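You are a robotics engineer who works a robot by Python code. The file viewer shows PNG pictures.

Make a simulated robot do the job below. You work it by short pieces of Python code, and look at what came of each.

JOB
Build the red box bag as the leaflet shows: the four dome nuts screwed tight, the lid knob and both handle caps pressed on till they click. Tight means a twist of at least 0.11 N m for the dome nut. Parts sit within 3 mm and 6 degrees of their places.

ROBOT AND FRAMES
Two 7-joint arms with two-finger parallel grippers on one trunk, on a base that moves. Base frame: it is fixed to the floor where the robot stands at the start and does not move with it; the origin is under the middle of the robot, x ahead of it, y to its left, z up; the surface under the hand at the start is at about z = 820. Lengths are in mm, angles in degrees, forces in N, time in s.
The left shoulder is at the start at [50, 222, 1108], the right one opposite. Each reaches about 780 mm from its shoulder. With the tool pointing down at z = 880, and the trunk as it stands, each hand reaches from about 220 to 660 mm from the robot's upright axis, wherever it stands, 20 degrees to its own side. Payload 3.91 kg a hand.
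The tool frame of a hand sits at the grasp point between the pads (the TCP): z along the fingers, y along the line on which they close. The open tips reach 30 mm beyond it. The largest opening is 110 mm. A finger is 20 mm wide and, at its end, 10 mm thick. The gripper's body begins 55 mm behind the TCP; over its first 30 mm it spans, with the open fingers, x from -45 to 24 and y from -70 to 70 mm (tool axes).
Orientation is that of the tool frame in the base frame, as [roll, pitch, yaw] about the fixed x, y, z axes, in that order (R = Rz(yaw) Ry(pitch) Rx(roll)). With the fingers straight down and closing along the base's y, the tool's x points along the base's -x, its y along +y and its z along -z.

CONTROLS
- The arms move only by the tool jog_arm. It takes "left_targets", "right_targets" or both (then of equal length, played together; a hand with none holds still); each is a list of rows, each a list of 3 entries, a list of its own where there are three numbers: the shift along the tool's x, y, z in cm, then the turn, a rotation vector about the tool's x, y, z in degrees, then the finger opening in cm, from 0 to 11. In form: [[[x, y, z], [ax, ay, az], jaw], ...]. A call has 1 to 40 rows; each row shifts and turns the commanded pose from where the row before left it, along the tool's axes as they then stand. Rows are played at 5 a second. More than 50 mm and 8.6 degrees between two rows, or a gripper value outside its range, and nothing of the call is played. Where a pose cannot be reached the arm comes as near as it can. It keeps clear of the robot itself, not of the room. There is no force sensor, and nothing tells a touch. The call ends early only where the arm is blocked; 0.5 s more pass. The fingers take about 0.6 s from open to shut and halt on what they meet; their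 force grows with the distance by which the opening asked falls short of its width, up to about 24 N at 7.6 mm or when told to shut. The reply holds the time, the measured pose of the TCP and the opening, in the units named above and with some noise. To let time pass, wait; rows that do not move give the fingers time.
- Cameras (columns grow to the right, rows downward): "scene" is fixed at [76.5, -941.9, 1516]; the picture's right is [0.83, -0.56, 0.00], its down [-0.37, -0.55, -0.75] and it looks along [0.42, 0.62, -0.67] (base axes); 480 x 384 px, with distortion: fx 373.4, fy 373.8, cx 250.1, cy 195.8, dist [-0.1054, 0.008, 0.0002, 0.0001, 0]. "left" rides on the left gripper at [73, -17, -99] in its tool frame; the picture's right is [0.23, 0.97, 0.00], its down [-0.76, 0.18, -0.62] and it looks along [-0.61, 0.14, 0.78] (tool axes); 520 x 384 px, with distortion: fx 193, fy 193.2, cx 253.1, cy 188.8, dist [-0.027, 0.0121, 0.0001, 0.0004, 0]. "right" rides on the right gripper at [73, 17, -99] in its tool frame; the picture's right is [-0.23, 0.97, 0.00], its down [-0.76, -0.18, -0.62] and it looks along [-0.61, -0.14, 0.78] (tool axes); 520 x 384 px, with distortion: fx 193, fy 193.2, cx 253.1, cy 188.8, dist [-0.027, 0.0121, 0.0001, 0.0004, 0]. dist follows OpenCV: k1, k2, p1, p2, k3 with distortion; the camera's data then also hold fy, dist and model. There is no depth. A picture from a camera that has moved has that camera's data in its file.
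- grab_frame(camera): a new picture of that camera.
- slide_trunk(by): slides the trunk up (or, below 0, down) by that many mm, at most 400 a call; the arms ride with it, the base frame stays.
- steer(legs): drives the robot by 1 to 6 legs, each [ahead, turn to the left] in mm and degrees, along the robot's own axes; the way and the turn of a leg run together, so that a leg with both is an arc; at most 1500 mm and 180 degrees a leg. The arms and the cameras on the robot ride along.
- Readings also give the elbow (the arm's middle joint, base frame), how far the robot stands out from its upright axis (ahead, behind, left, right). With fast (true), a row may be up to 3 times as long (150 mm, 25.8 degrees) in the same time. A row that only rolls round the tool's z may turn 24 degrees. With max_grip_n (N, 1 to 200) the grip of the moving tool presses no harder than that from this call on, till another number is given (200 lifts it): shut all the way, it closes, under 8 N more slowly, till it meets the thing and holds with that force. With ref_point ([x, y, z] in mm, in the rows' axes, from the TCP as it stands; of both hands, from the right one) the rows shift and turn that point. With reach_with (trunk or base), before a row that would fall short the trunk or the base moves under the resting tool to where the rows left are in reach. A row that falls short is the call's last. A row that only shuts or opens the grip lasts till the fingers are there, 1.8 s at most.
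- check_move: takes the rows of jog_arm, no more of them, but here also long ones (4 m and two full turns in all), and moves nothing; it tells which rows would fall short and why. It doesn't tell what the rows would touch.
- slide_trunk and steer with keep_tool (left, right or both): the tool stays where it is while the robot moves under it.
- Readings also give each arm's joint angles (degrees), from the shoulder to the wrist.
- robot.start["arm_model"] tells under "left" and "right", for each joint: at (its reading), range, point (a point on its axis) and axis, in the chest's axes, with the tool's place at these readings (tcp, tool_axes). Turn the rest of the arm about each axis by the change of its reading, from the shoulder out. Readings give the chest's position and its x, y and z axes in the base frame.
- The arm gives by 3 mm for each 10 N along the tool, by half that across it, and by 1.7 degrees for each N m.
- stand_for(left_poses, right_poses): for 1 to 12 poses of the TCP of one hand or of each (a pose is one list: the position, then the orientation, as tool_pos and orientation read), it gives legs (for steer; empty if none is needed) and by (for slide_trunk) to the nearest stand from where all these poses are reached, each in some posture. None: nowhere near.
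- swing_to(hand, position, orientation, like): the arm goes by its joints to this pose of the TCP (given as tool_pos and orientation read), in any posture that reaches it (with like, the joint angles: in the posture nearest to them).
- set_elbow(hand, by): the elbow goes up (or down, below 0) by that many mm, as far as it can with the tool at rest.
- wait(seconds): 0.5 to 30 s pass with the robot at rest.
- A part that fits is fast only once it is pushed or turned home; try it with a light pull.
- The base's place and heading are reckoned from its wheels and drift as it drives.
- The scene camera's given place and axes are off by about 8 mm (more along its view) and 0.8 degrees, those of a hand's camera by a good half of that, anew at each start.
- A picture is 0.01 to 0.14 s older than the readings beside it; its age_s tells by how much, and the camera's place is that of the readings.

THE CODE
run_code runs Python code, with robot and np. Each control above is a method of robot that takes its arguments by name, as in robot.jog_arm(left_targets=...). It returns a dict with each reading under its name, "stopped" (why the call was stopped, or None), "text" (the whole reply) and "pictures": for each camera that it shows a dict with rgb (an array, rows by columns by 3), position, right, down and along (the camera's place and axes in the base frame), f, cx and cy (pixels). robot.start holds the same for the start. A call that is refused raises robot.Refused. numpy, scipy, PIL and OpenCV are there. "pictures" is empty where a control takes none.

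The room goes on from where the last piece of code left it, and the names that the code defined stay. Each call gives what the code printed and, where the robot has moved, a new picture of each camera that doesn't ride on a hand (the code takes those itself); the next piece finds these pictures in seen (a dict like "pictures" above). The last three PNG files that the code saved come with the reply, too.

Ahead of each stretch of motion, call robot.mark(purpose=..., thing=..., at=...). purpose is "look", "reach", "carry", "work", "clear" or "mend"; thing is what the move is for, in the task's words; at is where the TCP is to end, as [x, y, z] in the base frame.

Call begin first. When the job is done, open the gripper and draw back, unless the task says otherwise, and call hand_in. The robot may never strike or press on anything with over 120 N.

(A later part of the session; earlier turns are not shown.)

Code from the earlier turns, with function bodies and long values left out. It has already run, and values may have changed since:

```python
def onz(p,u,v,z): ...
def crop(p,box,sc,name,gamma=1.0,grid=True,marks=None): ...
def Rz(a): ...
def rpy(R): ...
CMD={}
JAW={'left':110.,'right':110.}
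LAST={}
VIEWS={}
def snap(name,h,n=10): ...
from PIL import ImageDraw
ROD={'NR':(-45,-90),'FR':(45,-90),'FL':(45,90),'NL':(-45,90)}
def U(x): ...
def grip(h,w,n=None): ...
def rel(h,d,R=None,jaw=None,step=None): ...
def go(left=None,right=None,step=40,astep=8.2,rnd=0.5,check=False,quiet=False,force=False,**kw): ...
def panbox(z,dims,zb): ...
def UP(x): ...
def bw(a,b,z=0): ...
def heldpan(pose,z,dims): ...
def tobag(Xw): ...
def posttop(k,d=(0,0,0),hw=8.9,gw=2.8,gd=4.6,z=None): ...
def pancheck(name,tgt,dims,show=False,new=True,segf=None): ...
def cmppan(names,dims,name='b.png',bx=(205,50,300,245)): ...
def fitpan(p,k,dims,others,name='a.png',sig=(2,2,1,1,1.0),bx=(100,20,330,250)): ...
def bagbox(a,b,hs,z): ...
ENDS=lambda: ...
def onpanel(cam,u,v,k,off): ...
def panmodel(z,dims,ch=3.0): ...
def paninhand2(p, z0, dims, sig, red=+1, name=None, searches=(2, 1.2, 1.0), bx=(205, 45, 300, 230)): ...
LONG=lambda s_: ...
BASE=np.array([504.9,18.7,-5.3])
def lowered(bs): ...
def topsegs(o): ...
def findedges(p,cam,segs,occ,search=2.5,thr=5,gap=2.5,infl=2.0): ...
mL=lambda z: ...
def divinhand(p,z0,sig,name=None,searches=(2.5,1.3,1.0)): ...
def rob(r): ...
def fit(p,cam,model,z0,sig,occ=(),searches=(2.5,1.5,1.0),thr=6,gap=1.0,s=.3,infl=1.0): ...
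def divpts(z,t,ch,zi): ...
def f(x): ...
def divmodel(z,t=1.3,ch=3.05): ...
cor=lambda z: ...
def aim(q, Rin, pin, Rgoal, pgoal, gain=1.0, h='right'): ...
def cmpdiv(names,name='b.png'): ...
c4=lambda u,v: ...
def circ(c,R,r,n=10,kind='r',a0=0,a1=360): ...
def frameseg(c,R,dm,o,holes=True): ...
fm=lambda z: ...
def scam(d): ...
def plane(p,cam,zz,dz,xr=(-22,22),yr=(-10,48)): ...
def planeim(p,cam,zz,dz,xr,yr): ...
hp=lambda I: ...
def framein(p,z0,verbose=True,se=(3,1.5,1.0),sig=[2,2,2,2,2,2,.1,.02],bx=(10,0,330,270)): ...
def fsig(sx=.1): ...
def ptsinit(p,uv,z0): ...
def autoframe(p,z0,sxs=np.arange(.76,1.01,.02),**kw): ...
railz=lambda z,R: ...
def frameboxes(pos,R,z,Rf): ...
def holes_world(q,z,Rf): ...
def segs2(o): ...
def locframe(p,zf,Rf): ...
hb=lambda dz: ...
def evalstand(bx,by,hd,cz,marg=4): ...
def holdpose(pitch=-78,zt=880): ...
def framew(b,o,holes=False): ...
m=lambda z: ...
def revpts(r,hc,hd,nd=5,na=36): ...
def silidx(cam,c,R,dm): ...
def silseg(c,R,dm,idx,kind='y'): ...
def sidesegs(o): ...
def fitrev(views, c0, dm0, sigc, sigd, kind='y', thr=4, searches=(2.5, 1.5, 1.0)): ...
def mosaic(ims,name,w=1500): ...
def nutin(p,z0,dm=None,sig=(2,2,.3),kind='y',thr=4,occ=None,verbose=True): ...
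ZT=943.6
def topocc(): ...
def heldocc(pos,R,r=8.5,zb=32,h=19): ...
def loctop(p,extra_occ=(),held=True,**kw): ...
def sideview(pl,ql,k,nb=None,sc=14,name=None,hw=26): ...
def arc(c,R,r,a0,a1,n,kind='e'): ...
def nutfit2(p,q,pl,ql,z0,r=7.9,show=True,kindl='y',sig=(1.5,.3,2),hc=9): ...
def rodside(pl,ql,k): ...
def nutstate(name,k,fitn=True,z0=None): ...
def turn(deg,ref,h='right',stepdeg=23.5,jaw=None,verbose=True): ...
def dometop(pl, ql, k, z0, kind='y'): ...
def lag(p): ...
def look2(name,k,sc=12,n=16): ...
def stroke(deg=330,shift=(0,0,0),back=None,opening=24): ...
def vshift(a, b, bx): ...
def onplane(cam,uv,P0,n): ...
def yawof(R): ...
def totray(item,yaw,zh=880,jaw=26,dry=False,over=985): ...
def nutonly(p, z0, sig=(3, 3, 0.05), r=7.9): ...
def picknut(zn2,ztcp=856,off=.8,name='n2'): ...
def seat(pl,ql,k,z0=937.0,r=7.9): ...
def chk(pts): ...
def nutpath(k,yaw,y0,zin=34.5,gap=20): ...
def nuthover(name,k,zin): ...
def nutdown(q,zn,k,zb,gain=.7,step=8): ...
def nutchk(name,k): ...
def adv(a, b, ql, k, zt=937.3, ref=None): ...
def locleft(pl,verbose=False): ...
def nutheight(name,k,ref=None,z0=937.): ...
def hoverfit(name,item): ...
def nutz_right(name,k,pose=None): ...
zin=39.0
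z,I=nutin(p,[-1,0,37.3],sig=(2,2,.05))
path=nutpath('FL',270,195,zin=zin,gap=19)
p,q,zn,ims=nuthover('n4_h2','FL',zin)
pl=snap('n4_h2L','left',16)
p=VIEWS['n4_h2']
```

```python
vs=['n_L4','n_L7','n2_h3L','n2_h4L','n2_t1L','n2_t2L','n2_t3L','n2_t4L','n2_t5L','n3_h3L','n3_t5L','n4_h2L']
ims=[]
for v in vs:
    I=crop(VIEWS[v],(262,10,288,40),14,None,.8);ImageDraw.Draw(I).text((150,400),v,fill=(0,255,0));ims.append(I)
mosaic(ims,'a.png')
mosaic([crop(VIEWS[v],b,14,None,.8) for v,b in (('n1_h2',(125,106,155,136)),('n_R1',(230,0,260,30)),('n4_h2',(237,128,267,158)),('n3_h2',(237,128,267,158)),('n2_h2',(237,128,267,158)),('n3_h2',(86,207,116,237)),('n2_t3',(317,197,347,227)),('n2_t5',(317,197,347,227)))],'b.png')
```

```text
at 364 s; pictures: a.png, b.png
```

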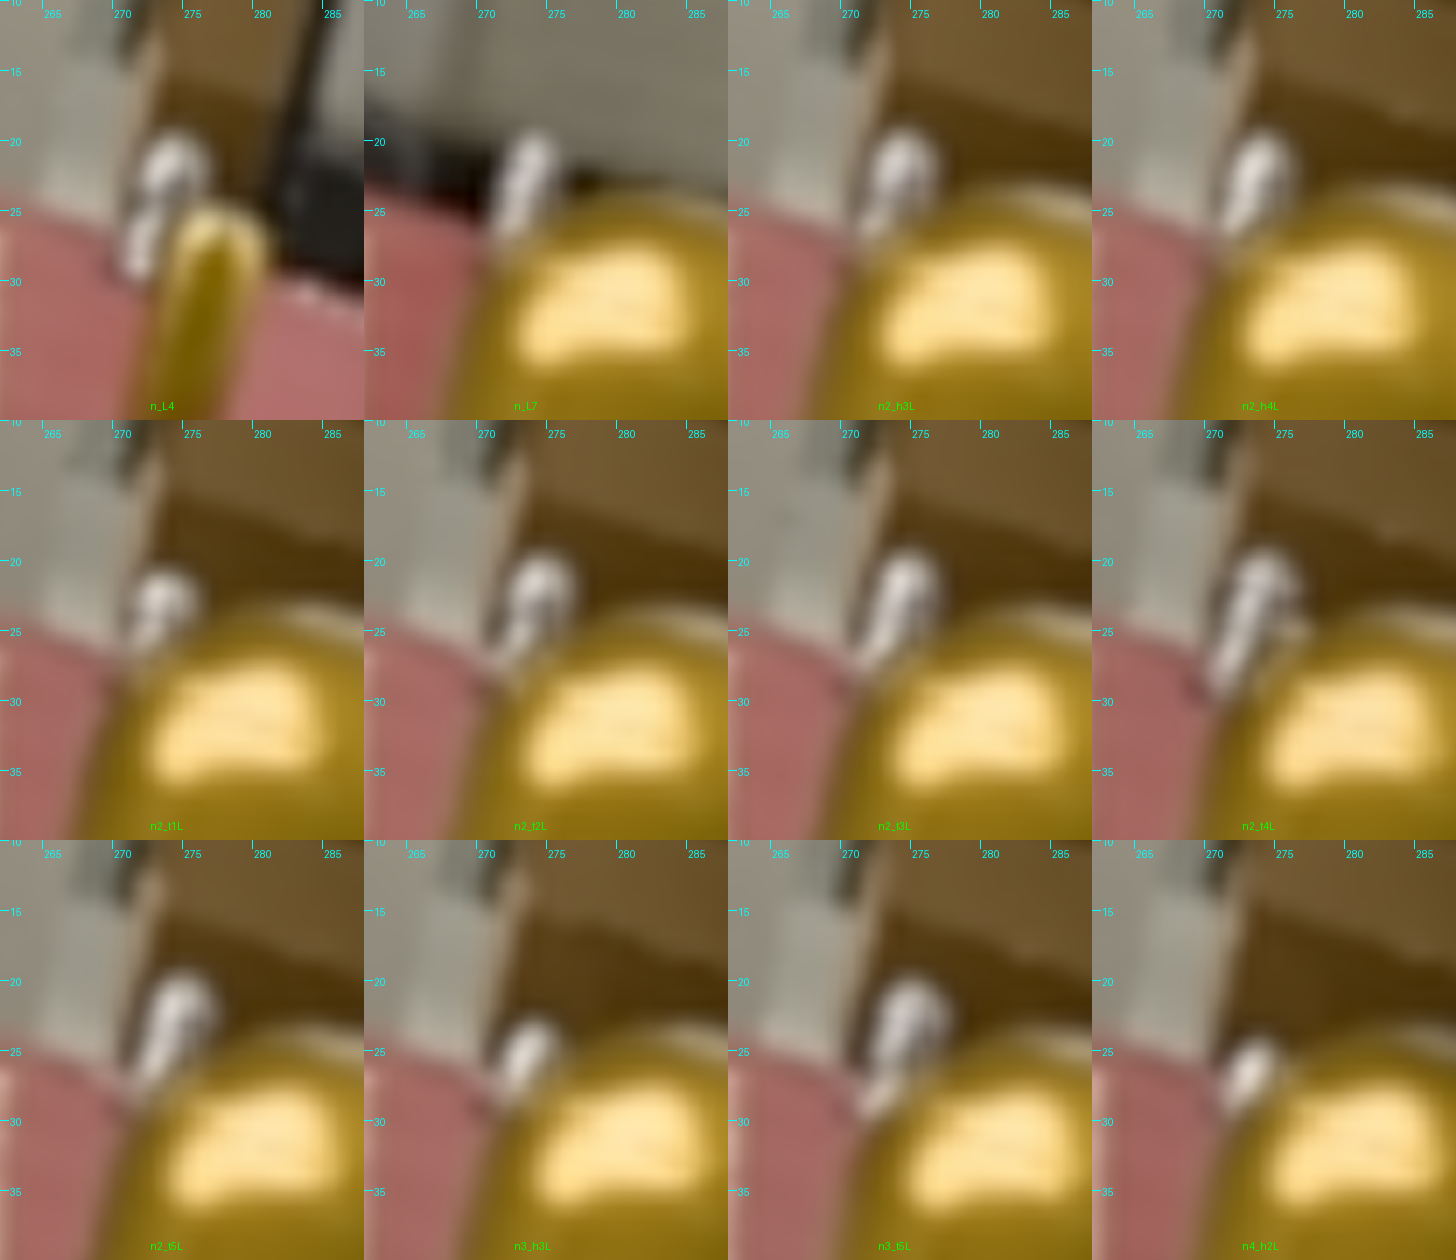

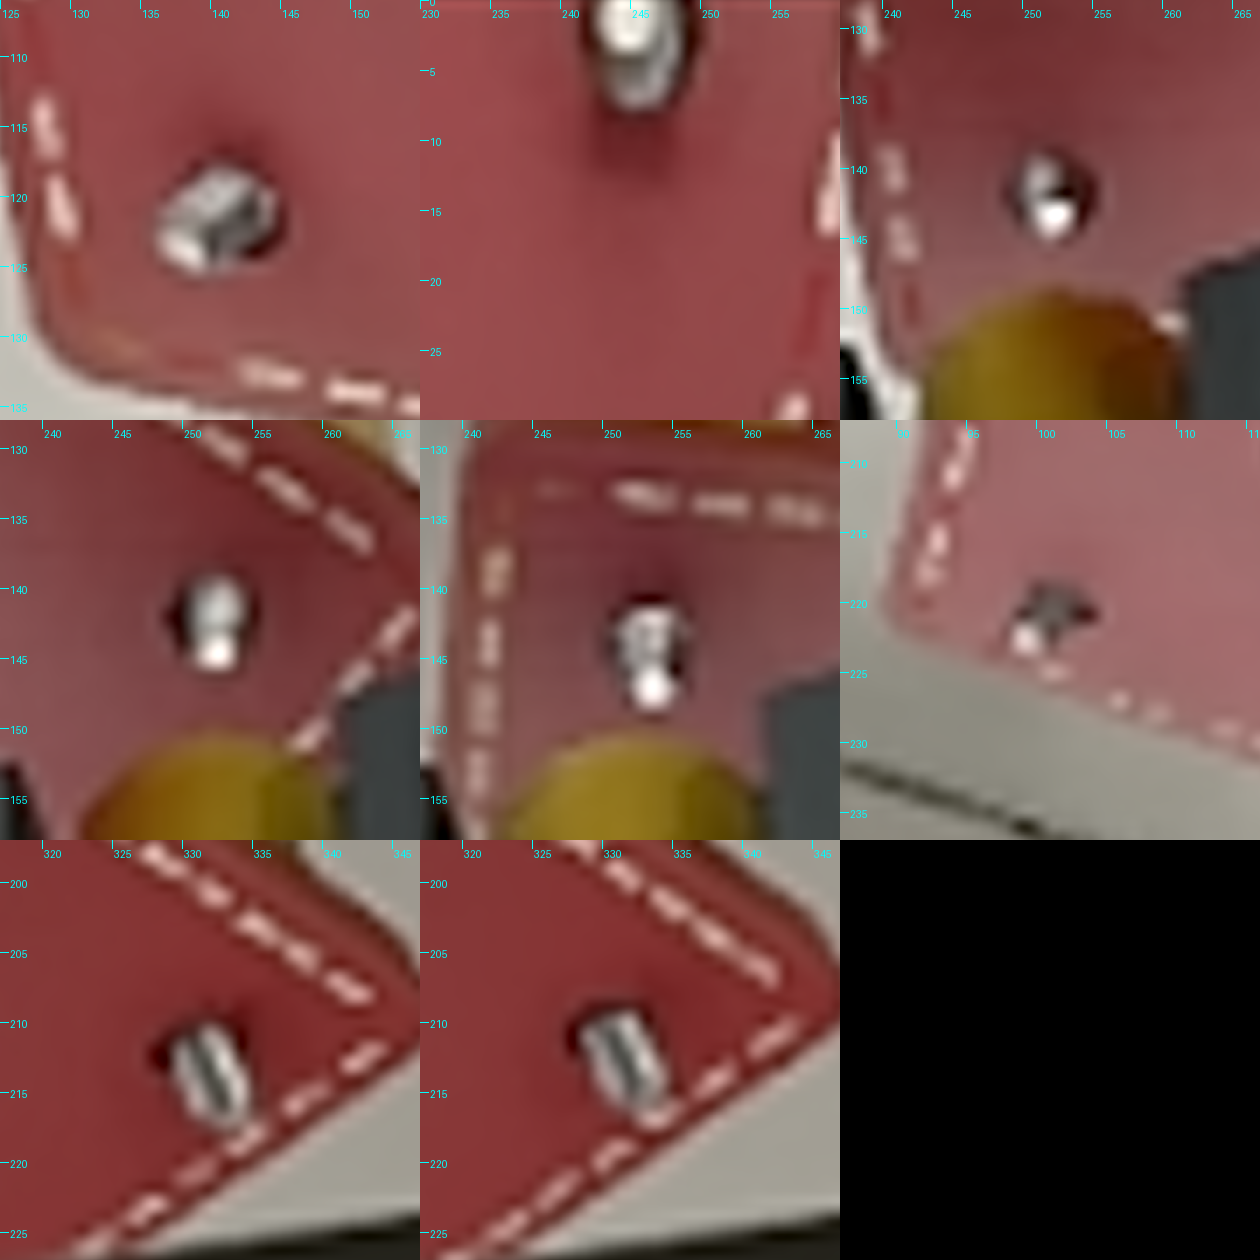

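```python
robot.mark(purpose='mend',thing='bag post',at=(CMD['left'][0]+[1,0,0]).round(0).tolist())
grip('left',24)
LAST.update(robot.wait(seconds=.8))
pl=snap('n4_h2Lb','left',16);ql=locleft(pl,True);pos,R=ql['pose'];print(tobag(pos+R@[10,0,30]))
p=snap('n4_h2b','right',14)
mosaic([crop(VIEWS[v],(262,10,288,40),14,None,.8) for v in ('n4_h2L','n4_h2Lb')]+[crop(VIEWS[v],(237,128,267,158),12,None,.8) for v in ('n4_h2','n4_h2b')]+[crop(pl,(200,0,520,240),3,None,.8)],'a.png',w=1500)
```

```text
left at [433.14 112.83 881.96] rpy [179.96 -77.89  -5.55] err [-1.43 -0.67  0.93] aerr [0.0, 0.11, -0.14] w 24.2 q [22.3, 33.1, -67.1, 98.2, -162.3, 0.4, 16.2]
t 364.6 chest [176.4, -197.7, 1232.4] stopped: None
loc left pose-cmd [-2.04  2.56 -0.13] [0.13 0.14 0.09] n 595 med 0.17 bias 0.22 sd [0.15 0.04 0.06 0.02 0.02 0.05 0.03]
[[-49.78  90.4  884.35]]
at 365 s; pictures: scene, a.png
```

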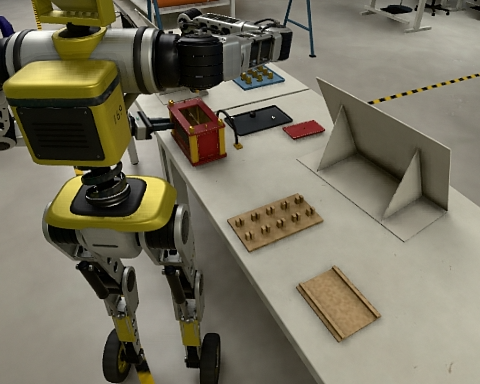

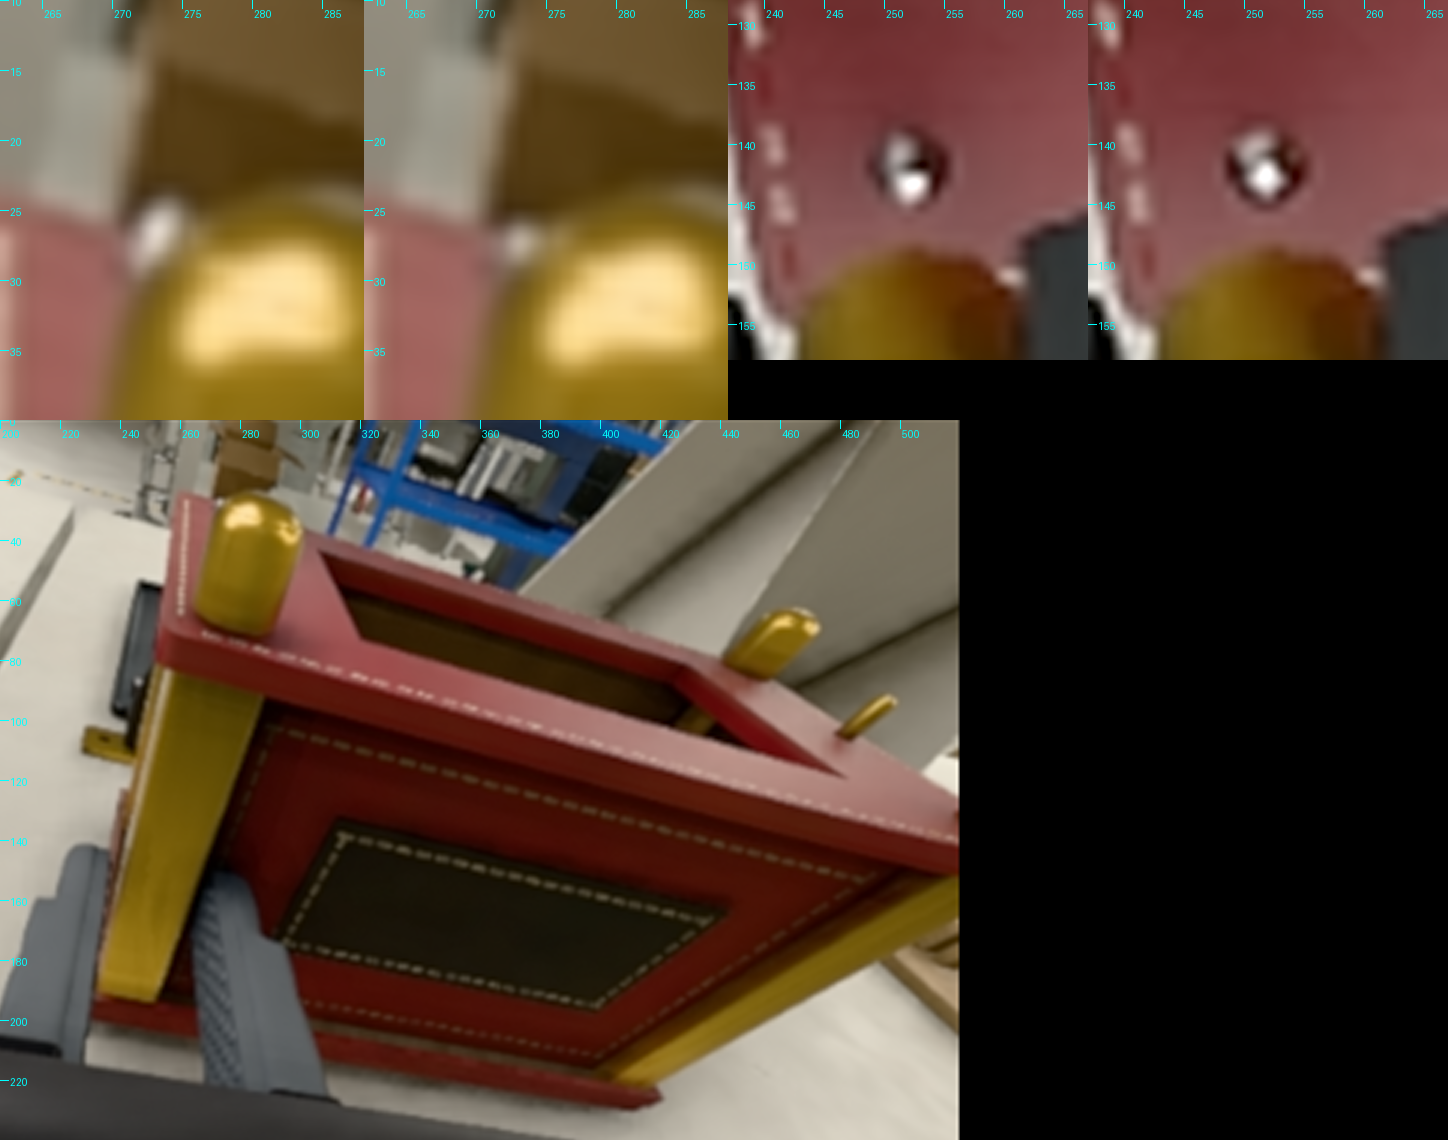

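```python
ims=[];ims2=[]
for i in range(4):
    LAST.update(robot.wait(seconds=1.0))
    pl=snap(f'w{i}L','left',10);p=snap(f'w{i}','right',10)
    ims.append(crop(pl,(262,10,288,40),14,None,.8));ims2.append(crop(p,(239,129,265,155),14,None,.8))
mosaic(ims+ims2,'a.png')
mosaic([crop(VIEWS[v],b,6,None,.6) for b in ((220,160,340,225),(330,170,450,235)) for v in ('n_L3','w3L')],'b.png')
```

```text
at 369 s; pictures: scene, a.png, b.png
```

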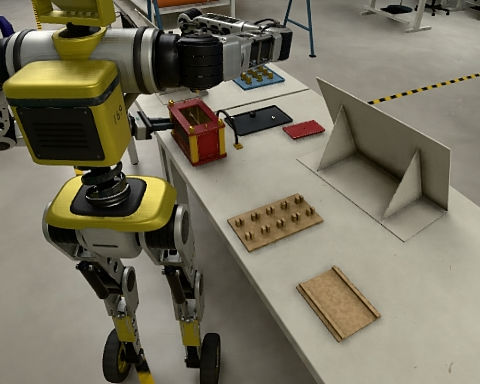

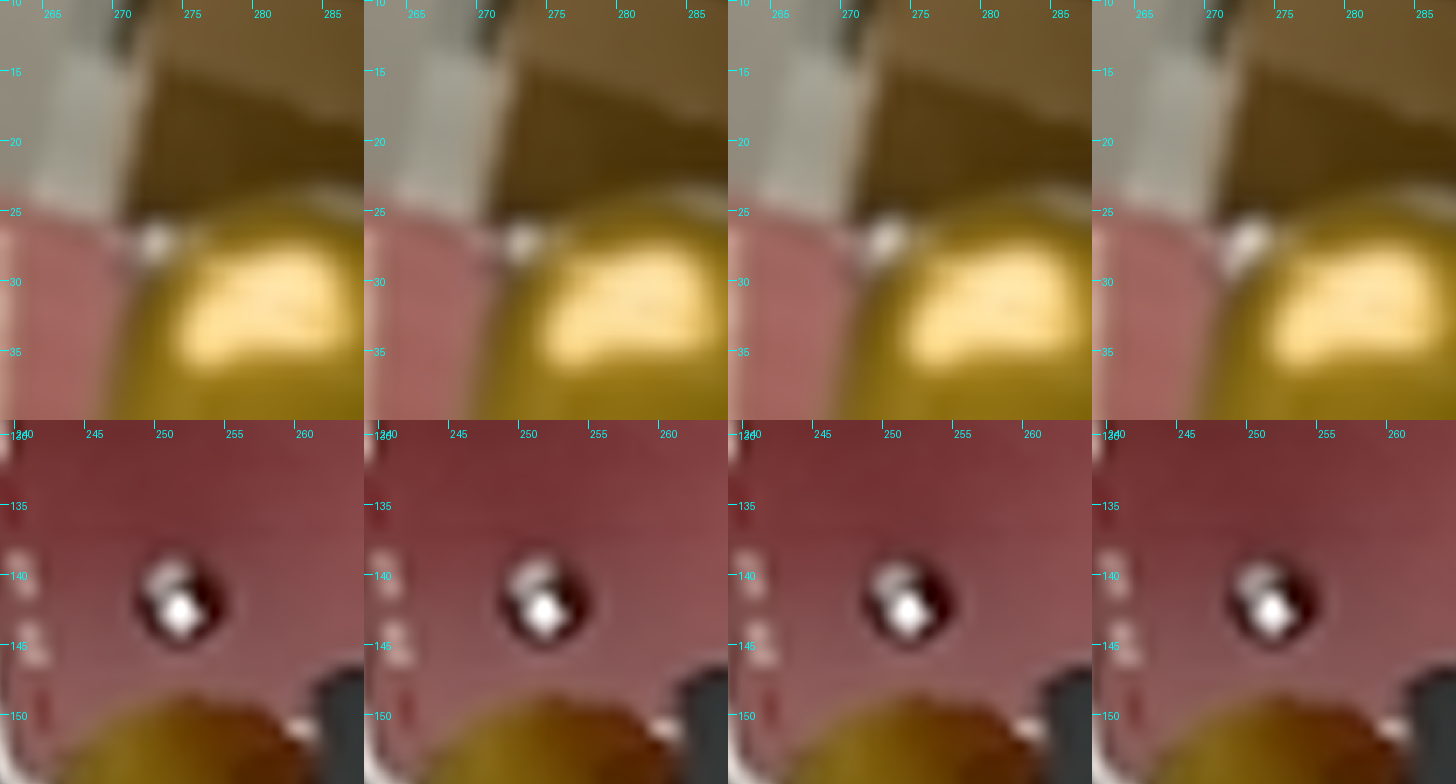

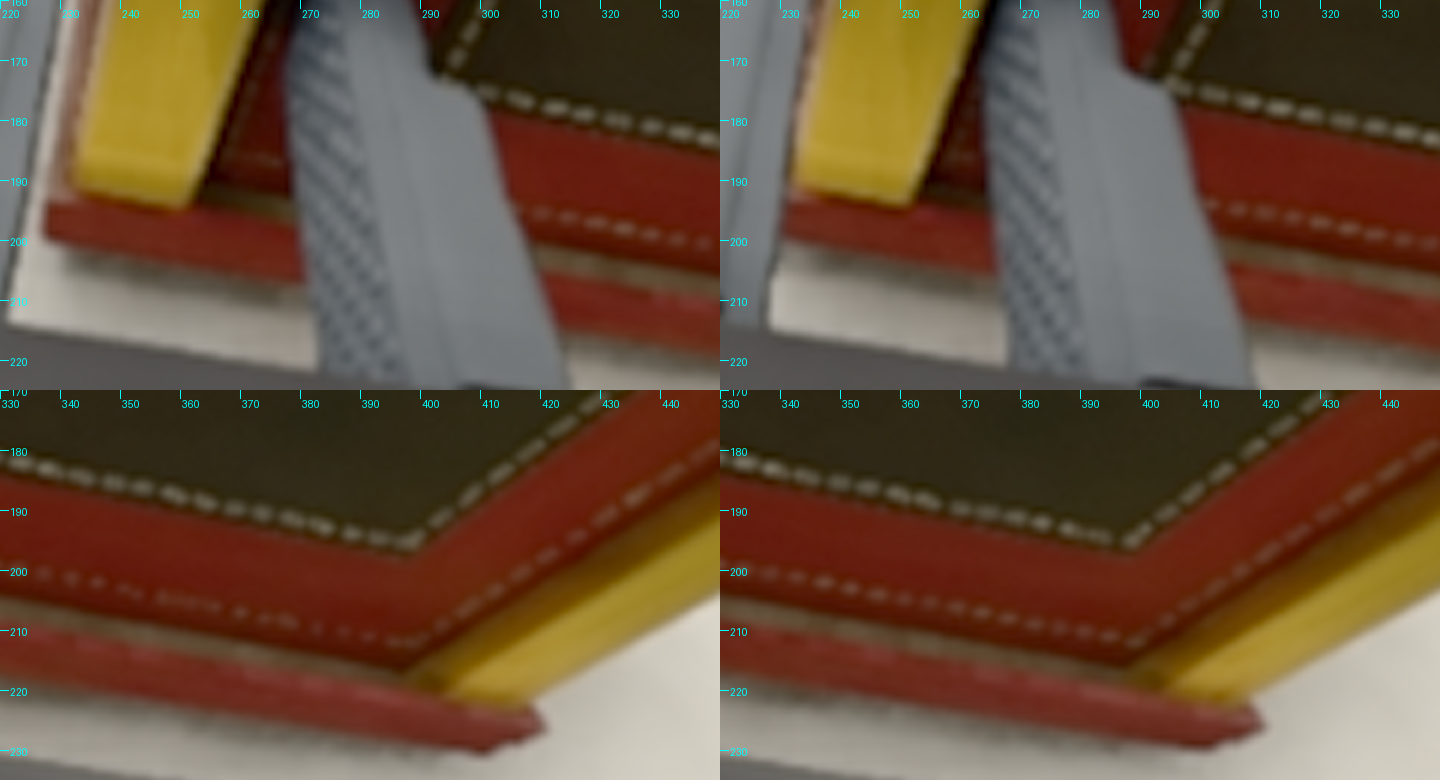

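```python
go(left=[rel('left',Rz(BASE[2])@[1.0,-.2,0])],rnd=0,quiet=True);grip('left',0)
pl=snap('n4_h2Lc','left',10);ql=locleft(pl,True);pos,R=ql['pose'];print('left tip',tobag(pos+R@[10,0,30]));LPOSE=ql['pose']
p,q,zn,ims=nuthover('n4_h2c','FL',39.0)
for zt in (938.5,939.5,940.5): print(zt,tobag(onz(q,251.9,142.7,zt)))
mosaic(ims+[crop(pl,(262,10,288,40),14,None,.8)],'a.png')
```

```text
left at [435.11 112.5  882.51] rpy [179.76 -77.99  -5.53] err [-0.43 -0.7   1.48] aerr [-0.05, 0.01, -0.31] w 17.4 q [22.5, 33.0, -67.3, 98.0, -162.2, 0.3, 16.3]
t 370.6 chest [176.3, -197.7, 1232.4] stopped: None
loc left pose-cmd [-2.54  2.82 -0.13] [0.08 0.13 0.03] n 572 med 0.12 bias 0.21 sd [0.15 0.04 0.06 0.02 0.02 0.05 0.03]
left tip [[-49.3   90.37 884.37]]
loc right pose-cmd [-0.84 -0.74  0.23] [ 0.09 -0.24  0.33] n 404 med 0.05 bias -0.05 sd [0.12 0.14 0.15 0.08 0.08 0.05 0.03]
nut in hand [-2.19 -0.3  39.  ] 23 bottom in bag [[ 44.47  91.47 962.84]]
938.5 [[ 45.07  89.82 938.5 ]]
939.5 [[ 45.01  89.36 939.5 ]]
940.5 [[ 44.95  88.91 940.5 ]]
at 371 s; pictures: scene, a.png
```

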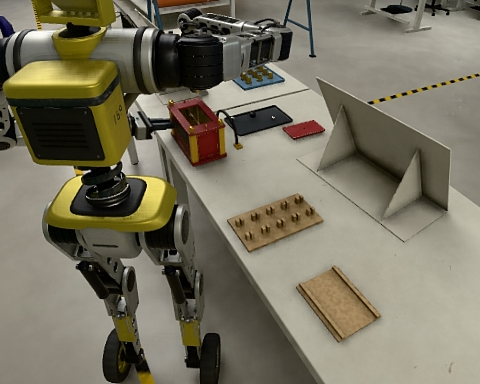

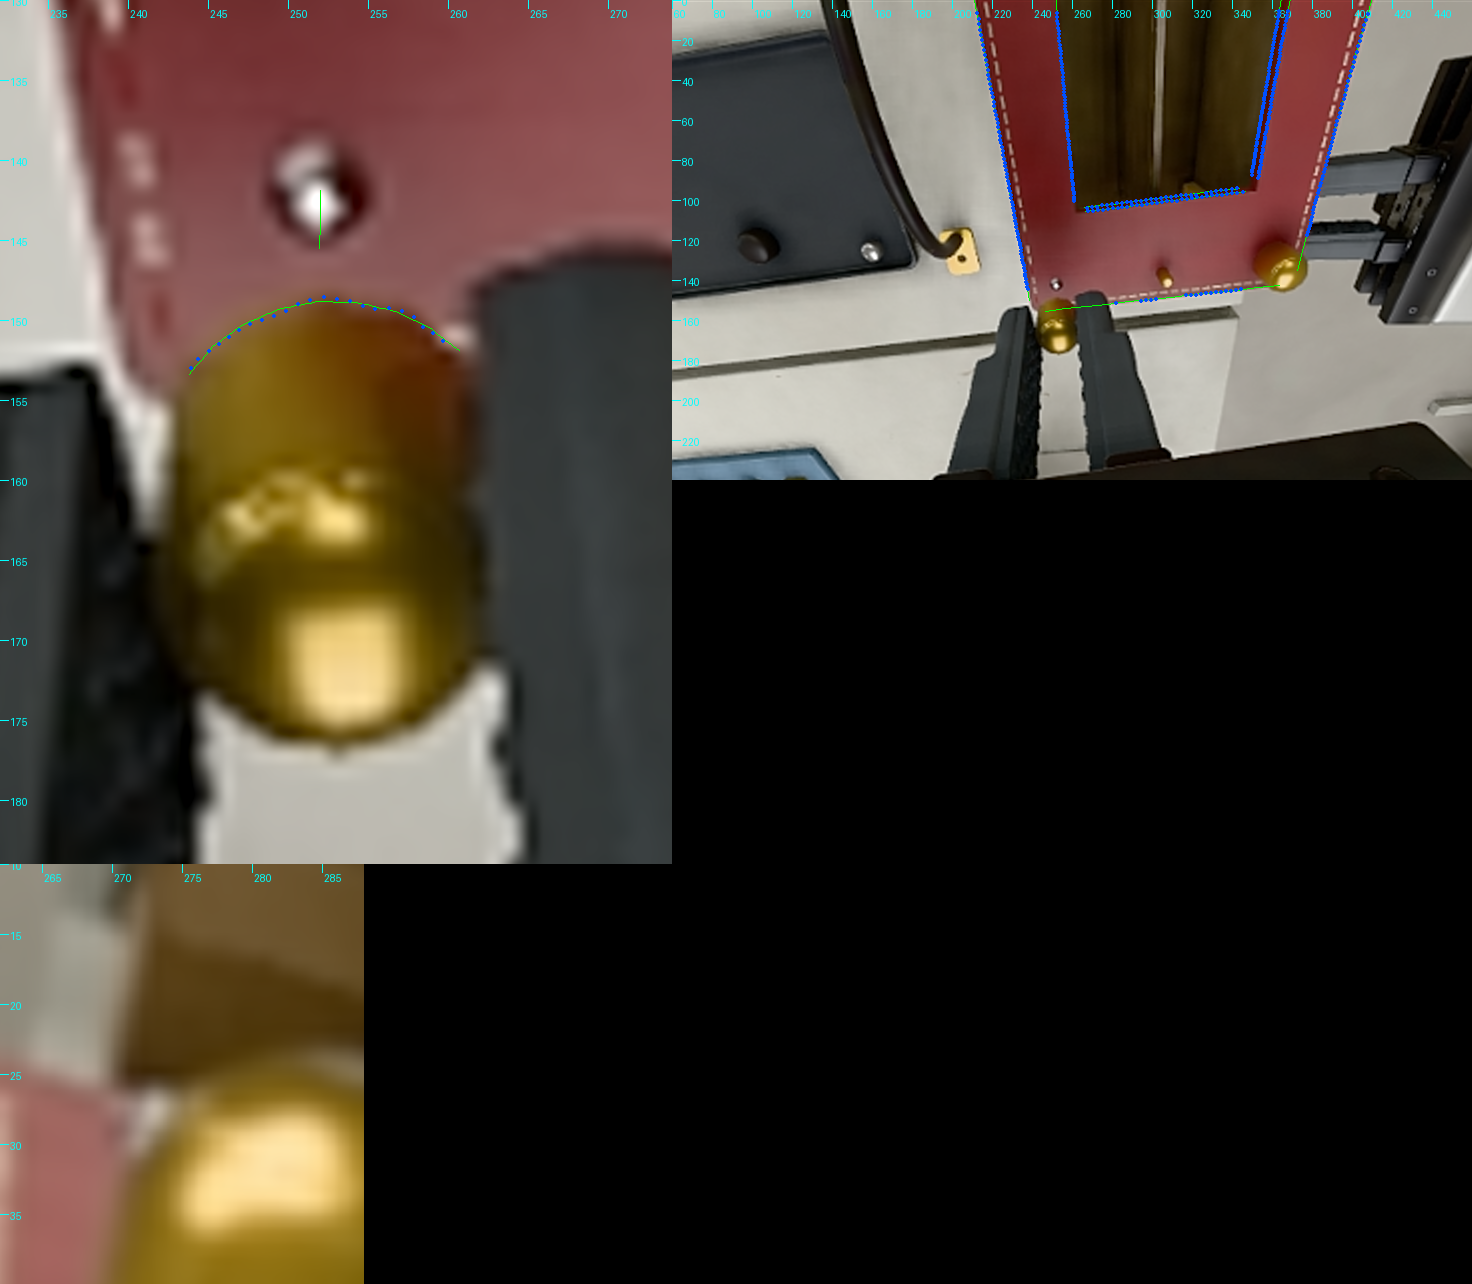

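```python
import inspect
print(CMD['right'][0], rpy(CMD['right'][1]) if callable(rpy) else None, JAW)
print(zn, q.keys() if hasattr(q,'keys') else q)
```

```text
[ 558.14  103.72 1001.6 ] [-180.    0.  -90.] {'left': 0, 'right': 0.0}
[-2.19 -0.3  39.  ] dict_keys(['position', 'right', 'down', 'along', 'f', 'cx', 'cy', 'fy', 'dist', 'model', 'age_s', 'rgb', 'h', 'cmd', 'jaw', 'meas', 'read', 'w', 'coef', 'pose', 'E', 'sg'])
at 371 s; pictures: none, as the robot has not moved
```

```python
print(ROD, ZT)
robot.mark(purpose='carry',thing='dome nut',at=[*bw(*ROD['FL'],0)[:2].round(1).tolist(),978])
nutdown(q,zn,'FL',945.0,gain=.75)
p,q,pl,ql,ims=nutchk('n4_d','FL')
mosaic(ims,'a.png')
```

```text
{'NR': (-45, -90), 'FR': (45, -90), 'FL': (45, 90), 'NL': (-45, 90)} 943.6
right at [559.23 100.86 982.39] rpy [-179.73    0.17  -89.74] err [ 0.79 -1.72 -1.37] aerr [0.17, -0.27, 0.26] w 14.8 q [77.4, 33.4, -84.0, 93.9, -100.8, 89.7, -156.7]
t 371.6 chest [176.3, -197.7, 1232.4] stopped: None
loc right pose-cmd [-0.33 -0.46  0.12] [ 0.17 -0.28  0.29] n 400 med 0.08 bias -0.08 sd [0.09 0.11 0.15 0.08 0.08 0.05 0.03]
bottom in bag [[ 45.37  90.75 944.9 ]] cmd z 944.76
at 372 s; pictures: scene, a.png
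```

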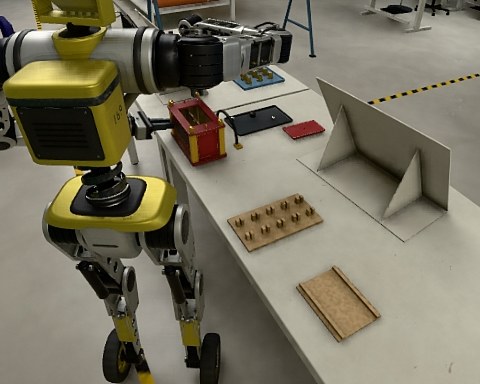

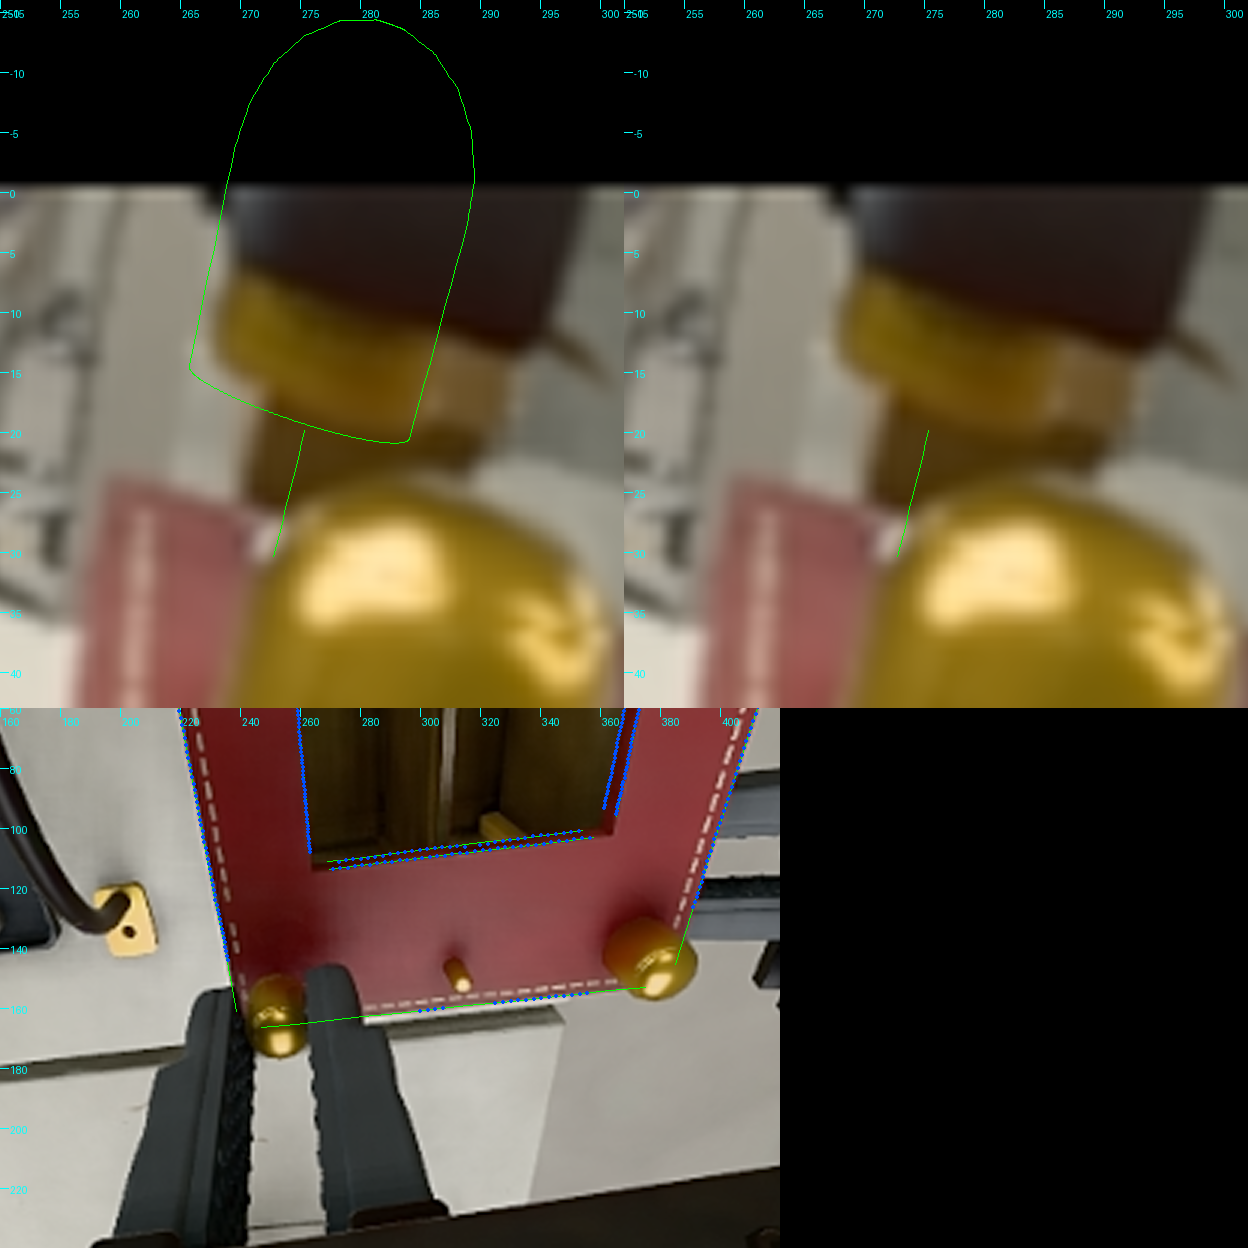

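```python
pos,R=q['pose'];e=bw(45.0,89.8,941.0)-(pos+R@zn);print(e)
go(right=[rel('right',np.r_[e[:2],e[2]*.5]),rel('right',e)],step=8,rnd=0)
p,q,pl,ql,ims=nutchk('n4_e','FL')
mosaic(ims,'a.png')
```

```text
[-0.46 -0.91 -3.9 ]
right at [558.13  99.63 979.96] rpy [-179.78    0.07  -89.64] err [ 0.15 -2.05  0.09] aerr [0.07, -0.22, 0.36] w 14.8 q [77.0, 33.5, -84.2, 94.1, -101.1, 89.4, -156.6]
t 372.2 chest [176.3, -197.7, 1232.4] stopped: None
loc right pose-cmd [-0.65 -0.46  0.57] [ 0.11 -0.26  0.32] n 405 med 0.08 bias -0.08 sd [0.08 0.11 0.15 0.07 0.08 0.04 0.03]
bottom in bag [[ 44.67  89.72 941.44]] cmd z 940.87
at 372 s; pictures: scene, a.png
```

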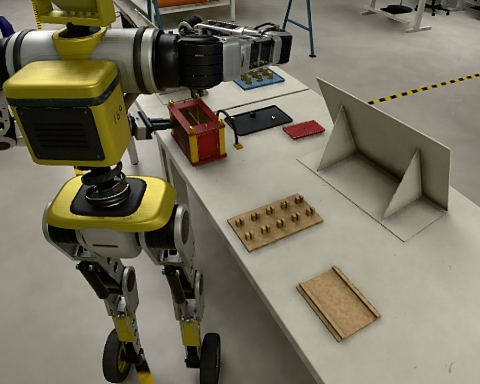

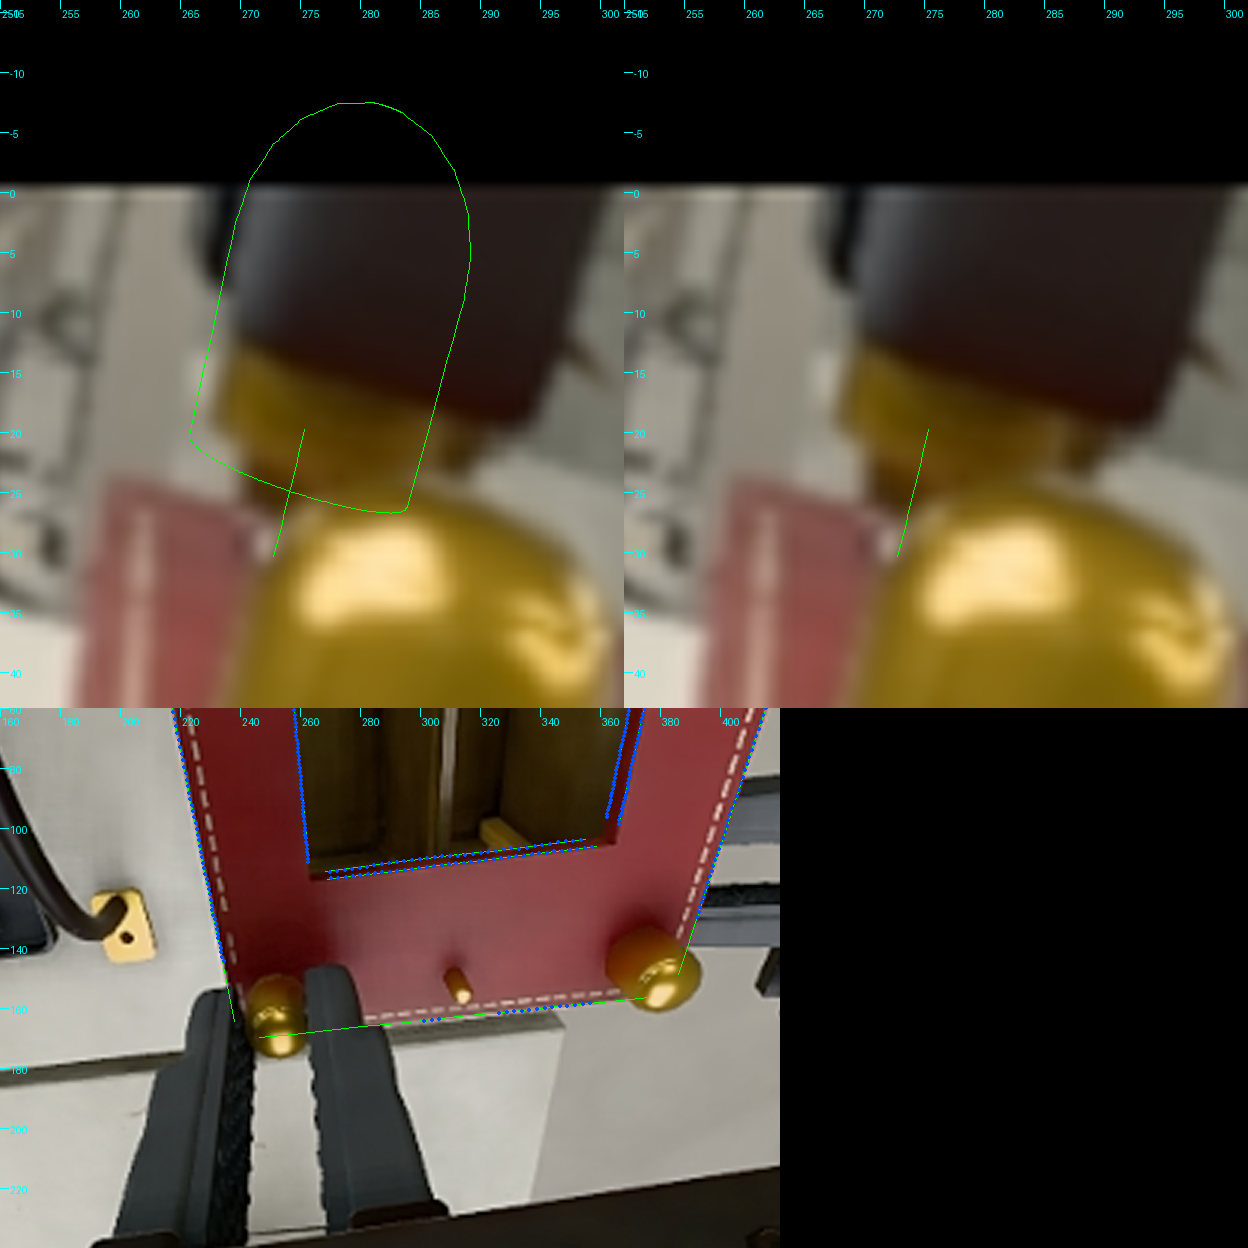

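```python
go(right=[rel('right',[0,0,-2.2]),rel('right',[0,0,-4.3])],step=8,rnd=0)
p,q,pl,ql,ims=nutchk('n4_f','FL');print(lag(p))
mosaic(ims,'a.png')
```

```text
right at [558.27  99.69 977.15] rpy [-179.78    0.07  -89.75] err [ 0.29 -1.99  1.58] aerr [0.07, -0.22, 0.25] w 14.7 q [76.8, 33.5, -84.3, 94.0, -101.4, 89.0, -156.6]
t 372.7 chest [176.4, -197.8, 1232.4] stopped: None
loc right pose-cmd [-0.17 -0.28  2.11] [ 0.14 -0.29  0.31] n 401 med 0.08 bias -0.08 sd [0.08 0.1  0.14 0.07 0.08 0.04 0.03]
bottom in bag [[ 45.16  89.98 938.68]] cmd z 936.57
(array([ 0.07, -0.22,  0.25]), array([ 0.29, -1.99,  1.58]))
at 373 s; pictures: scene, a.png
```

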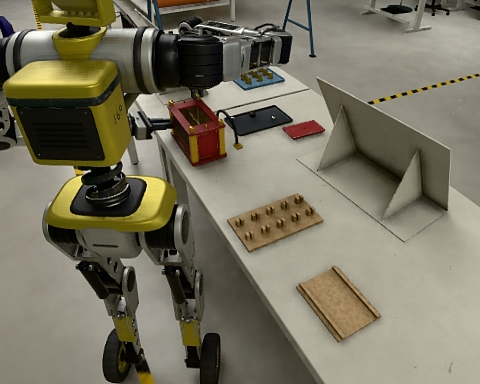

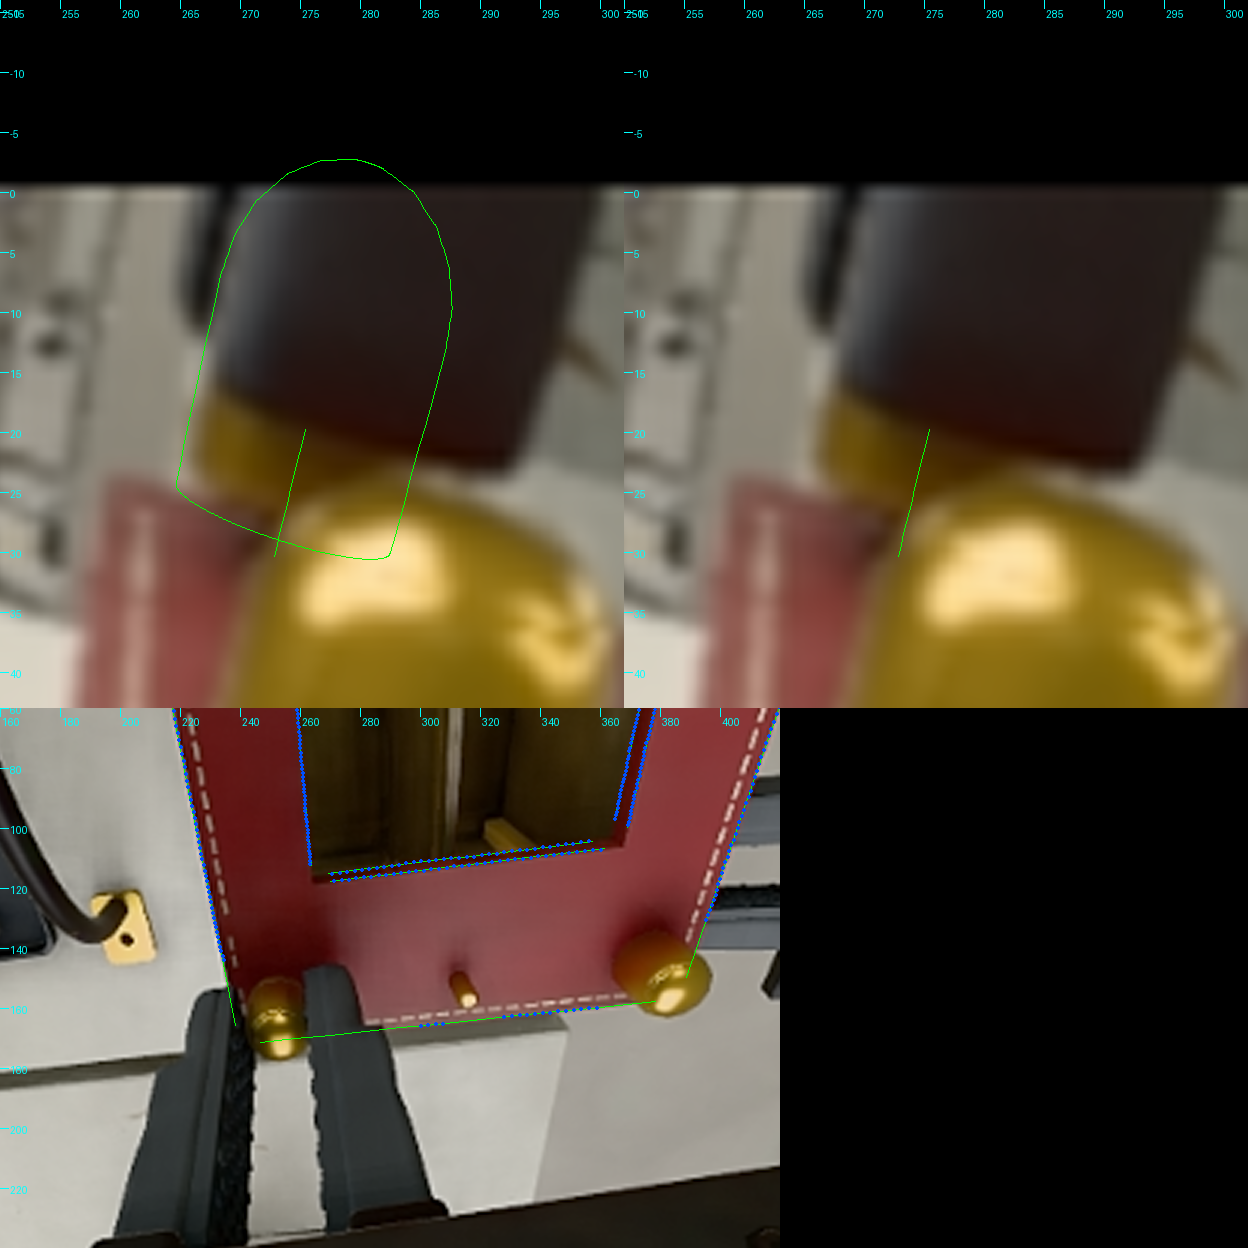

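```python
robot.mark(purpose='work',thing='dome nut',at=CMD['right'][0].round(1).tolist())
ref=np.array([-1.4,0.])
turn(322,ref)
p,q,pl,ql,ims=nutchk('n4_t1','FL');print(lag(p))
mosaic(ims,'a.png')
```

```text
right at [558.85 100.44 975.23] rpy [-179.93   -0.15  -51.95] err [ 0.01 -1.53 -0.33] aerr [-0.07, -0.15, 0.05] w 14.7 q [58.3, 28.0, -58.5, 93.5, -117.8, 105.2, 159.3]
t 376.0 chest [176.5, -195.7, 1233.6] stopped: None
loc right pose-cmd [ 0.69 -1.13  6.69] [-0.12 -1.89  0.25] n 460 med 0.13 bias -0.13 sd [0.08 0.14 0.28 0.08 0.12 0.06 0.03]
bottom in bag [[ 46.65  89.11 943.24]] cmd z 936.57
(array([-0.07, -0.15,  0.05]), array([ 0.01, -1.53, -0.33]))
at 376 s; pictures: scene, a.png
```

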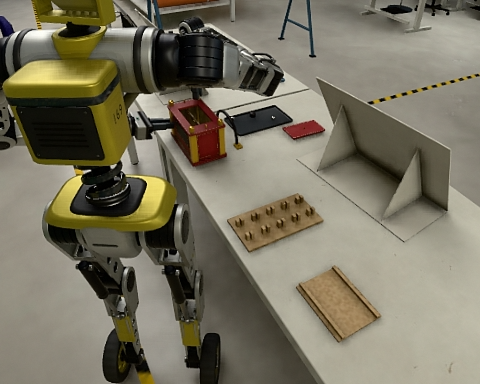

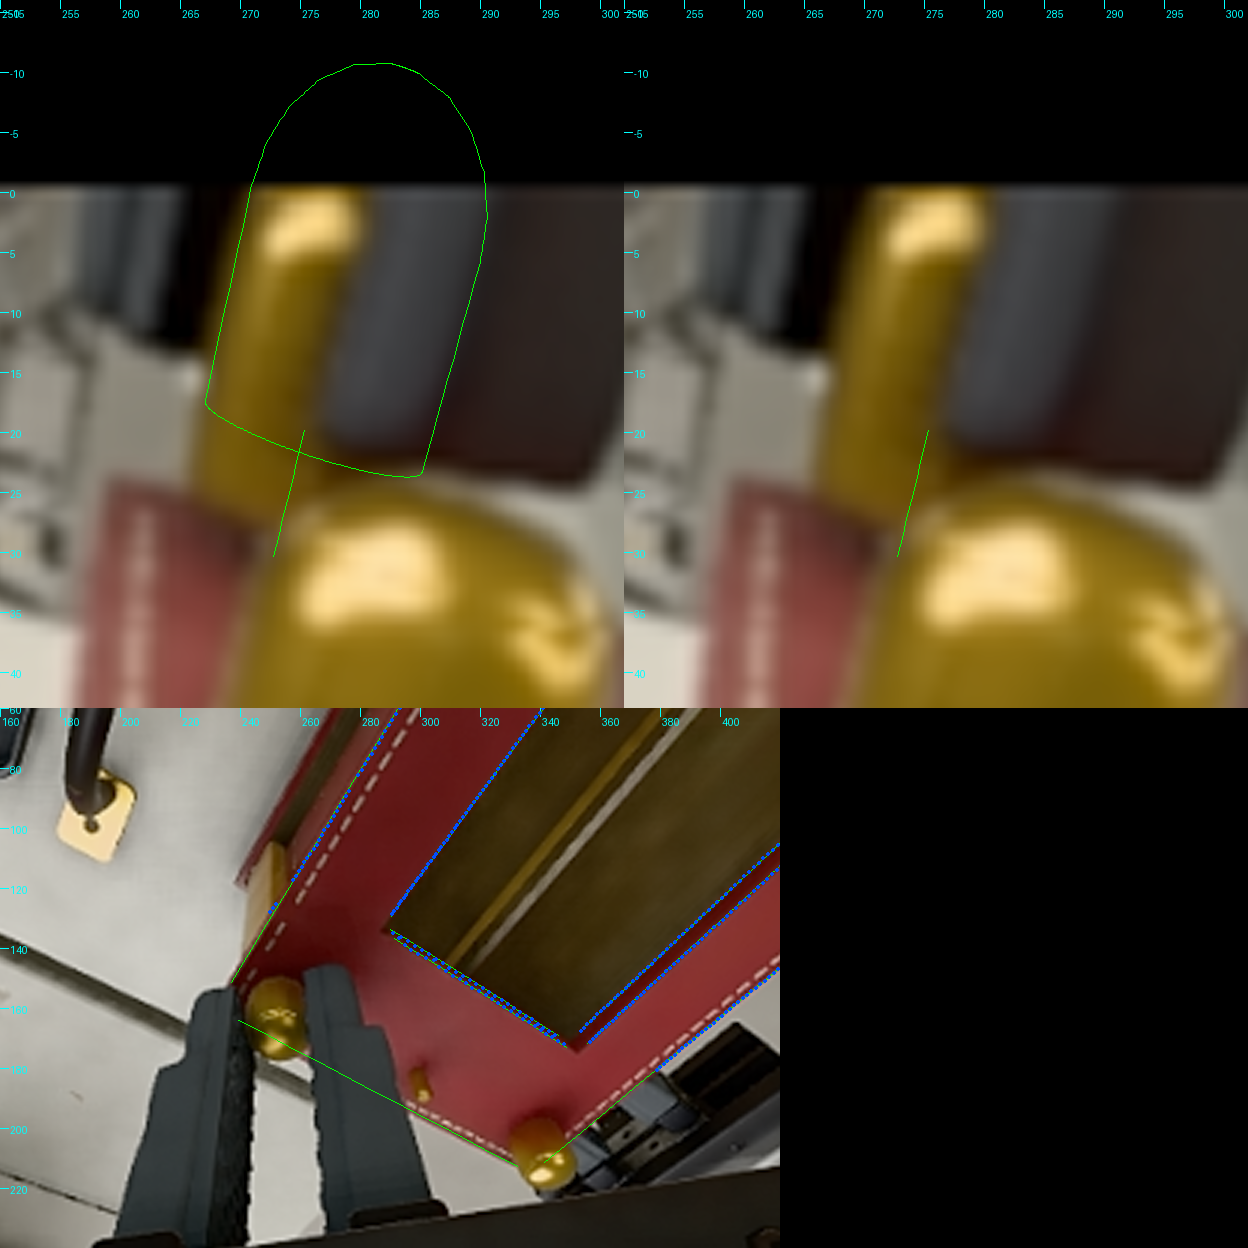

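```python
Rc=CMD['right'][1];sh=Rc@np.r_[ref,0];sh[2]=971.0-CMD['right'][0][2];print(sh)
stroke(326,shift=sh,back=322)
p,pl=look2('n4_t2','FL')
ims=[crop(pl,(250,0,300,45),12,None,gamma=.8),crop(p,(160,60,420,240),2.3,None,gamma=.8)]
mosaic(ims,'a.png')
```

```text
[-0.86  1.1  -4.57]
right at [558.9  101.49 969.15] rpy [179.88  -0.17 -55.61] err [ 0.92 -1.59 -1.85] aerr [-0.21, 0.0, 0.39] w 14.6 q [58.4, 28.0, -59.8, 92.9, -117.8, 104.0, 163.3]
t 383.9 chest [176.7, -195.7, 1233.5] stopped: None
n4_t2 (array([-0.21,  0.  ,  0.39]), array([ 0.92, -1.59, -1.85])) left [435.4  112.62 882.33]
at 384 s; pictures: scene, a.png
```

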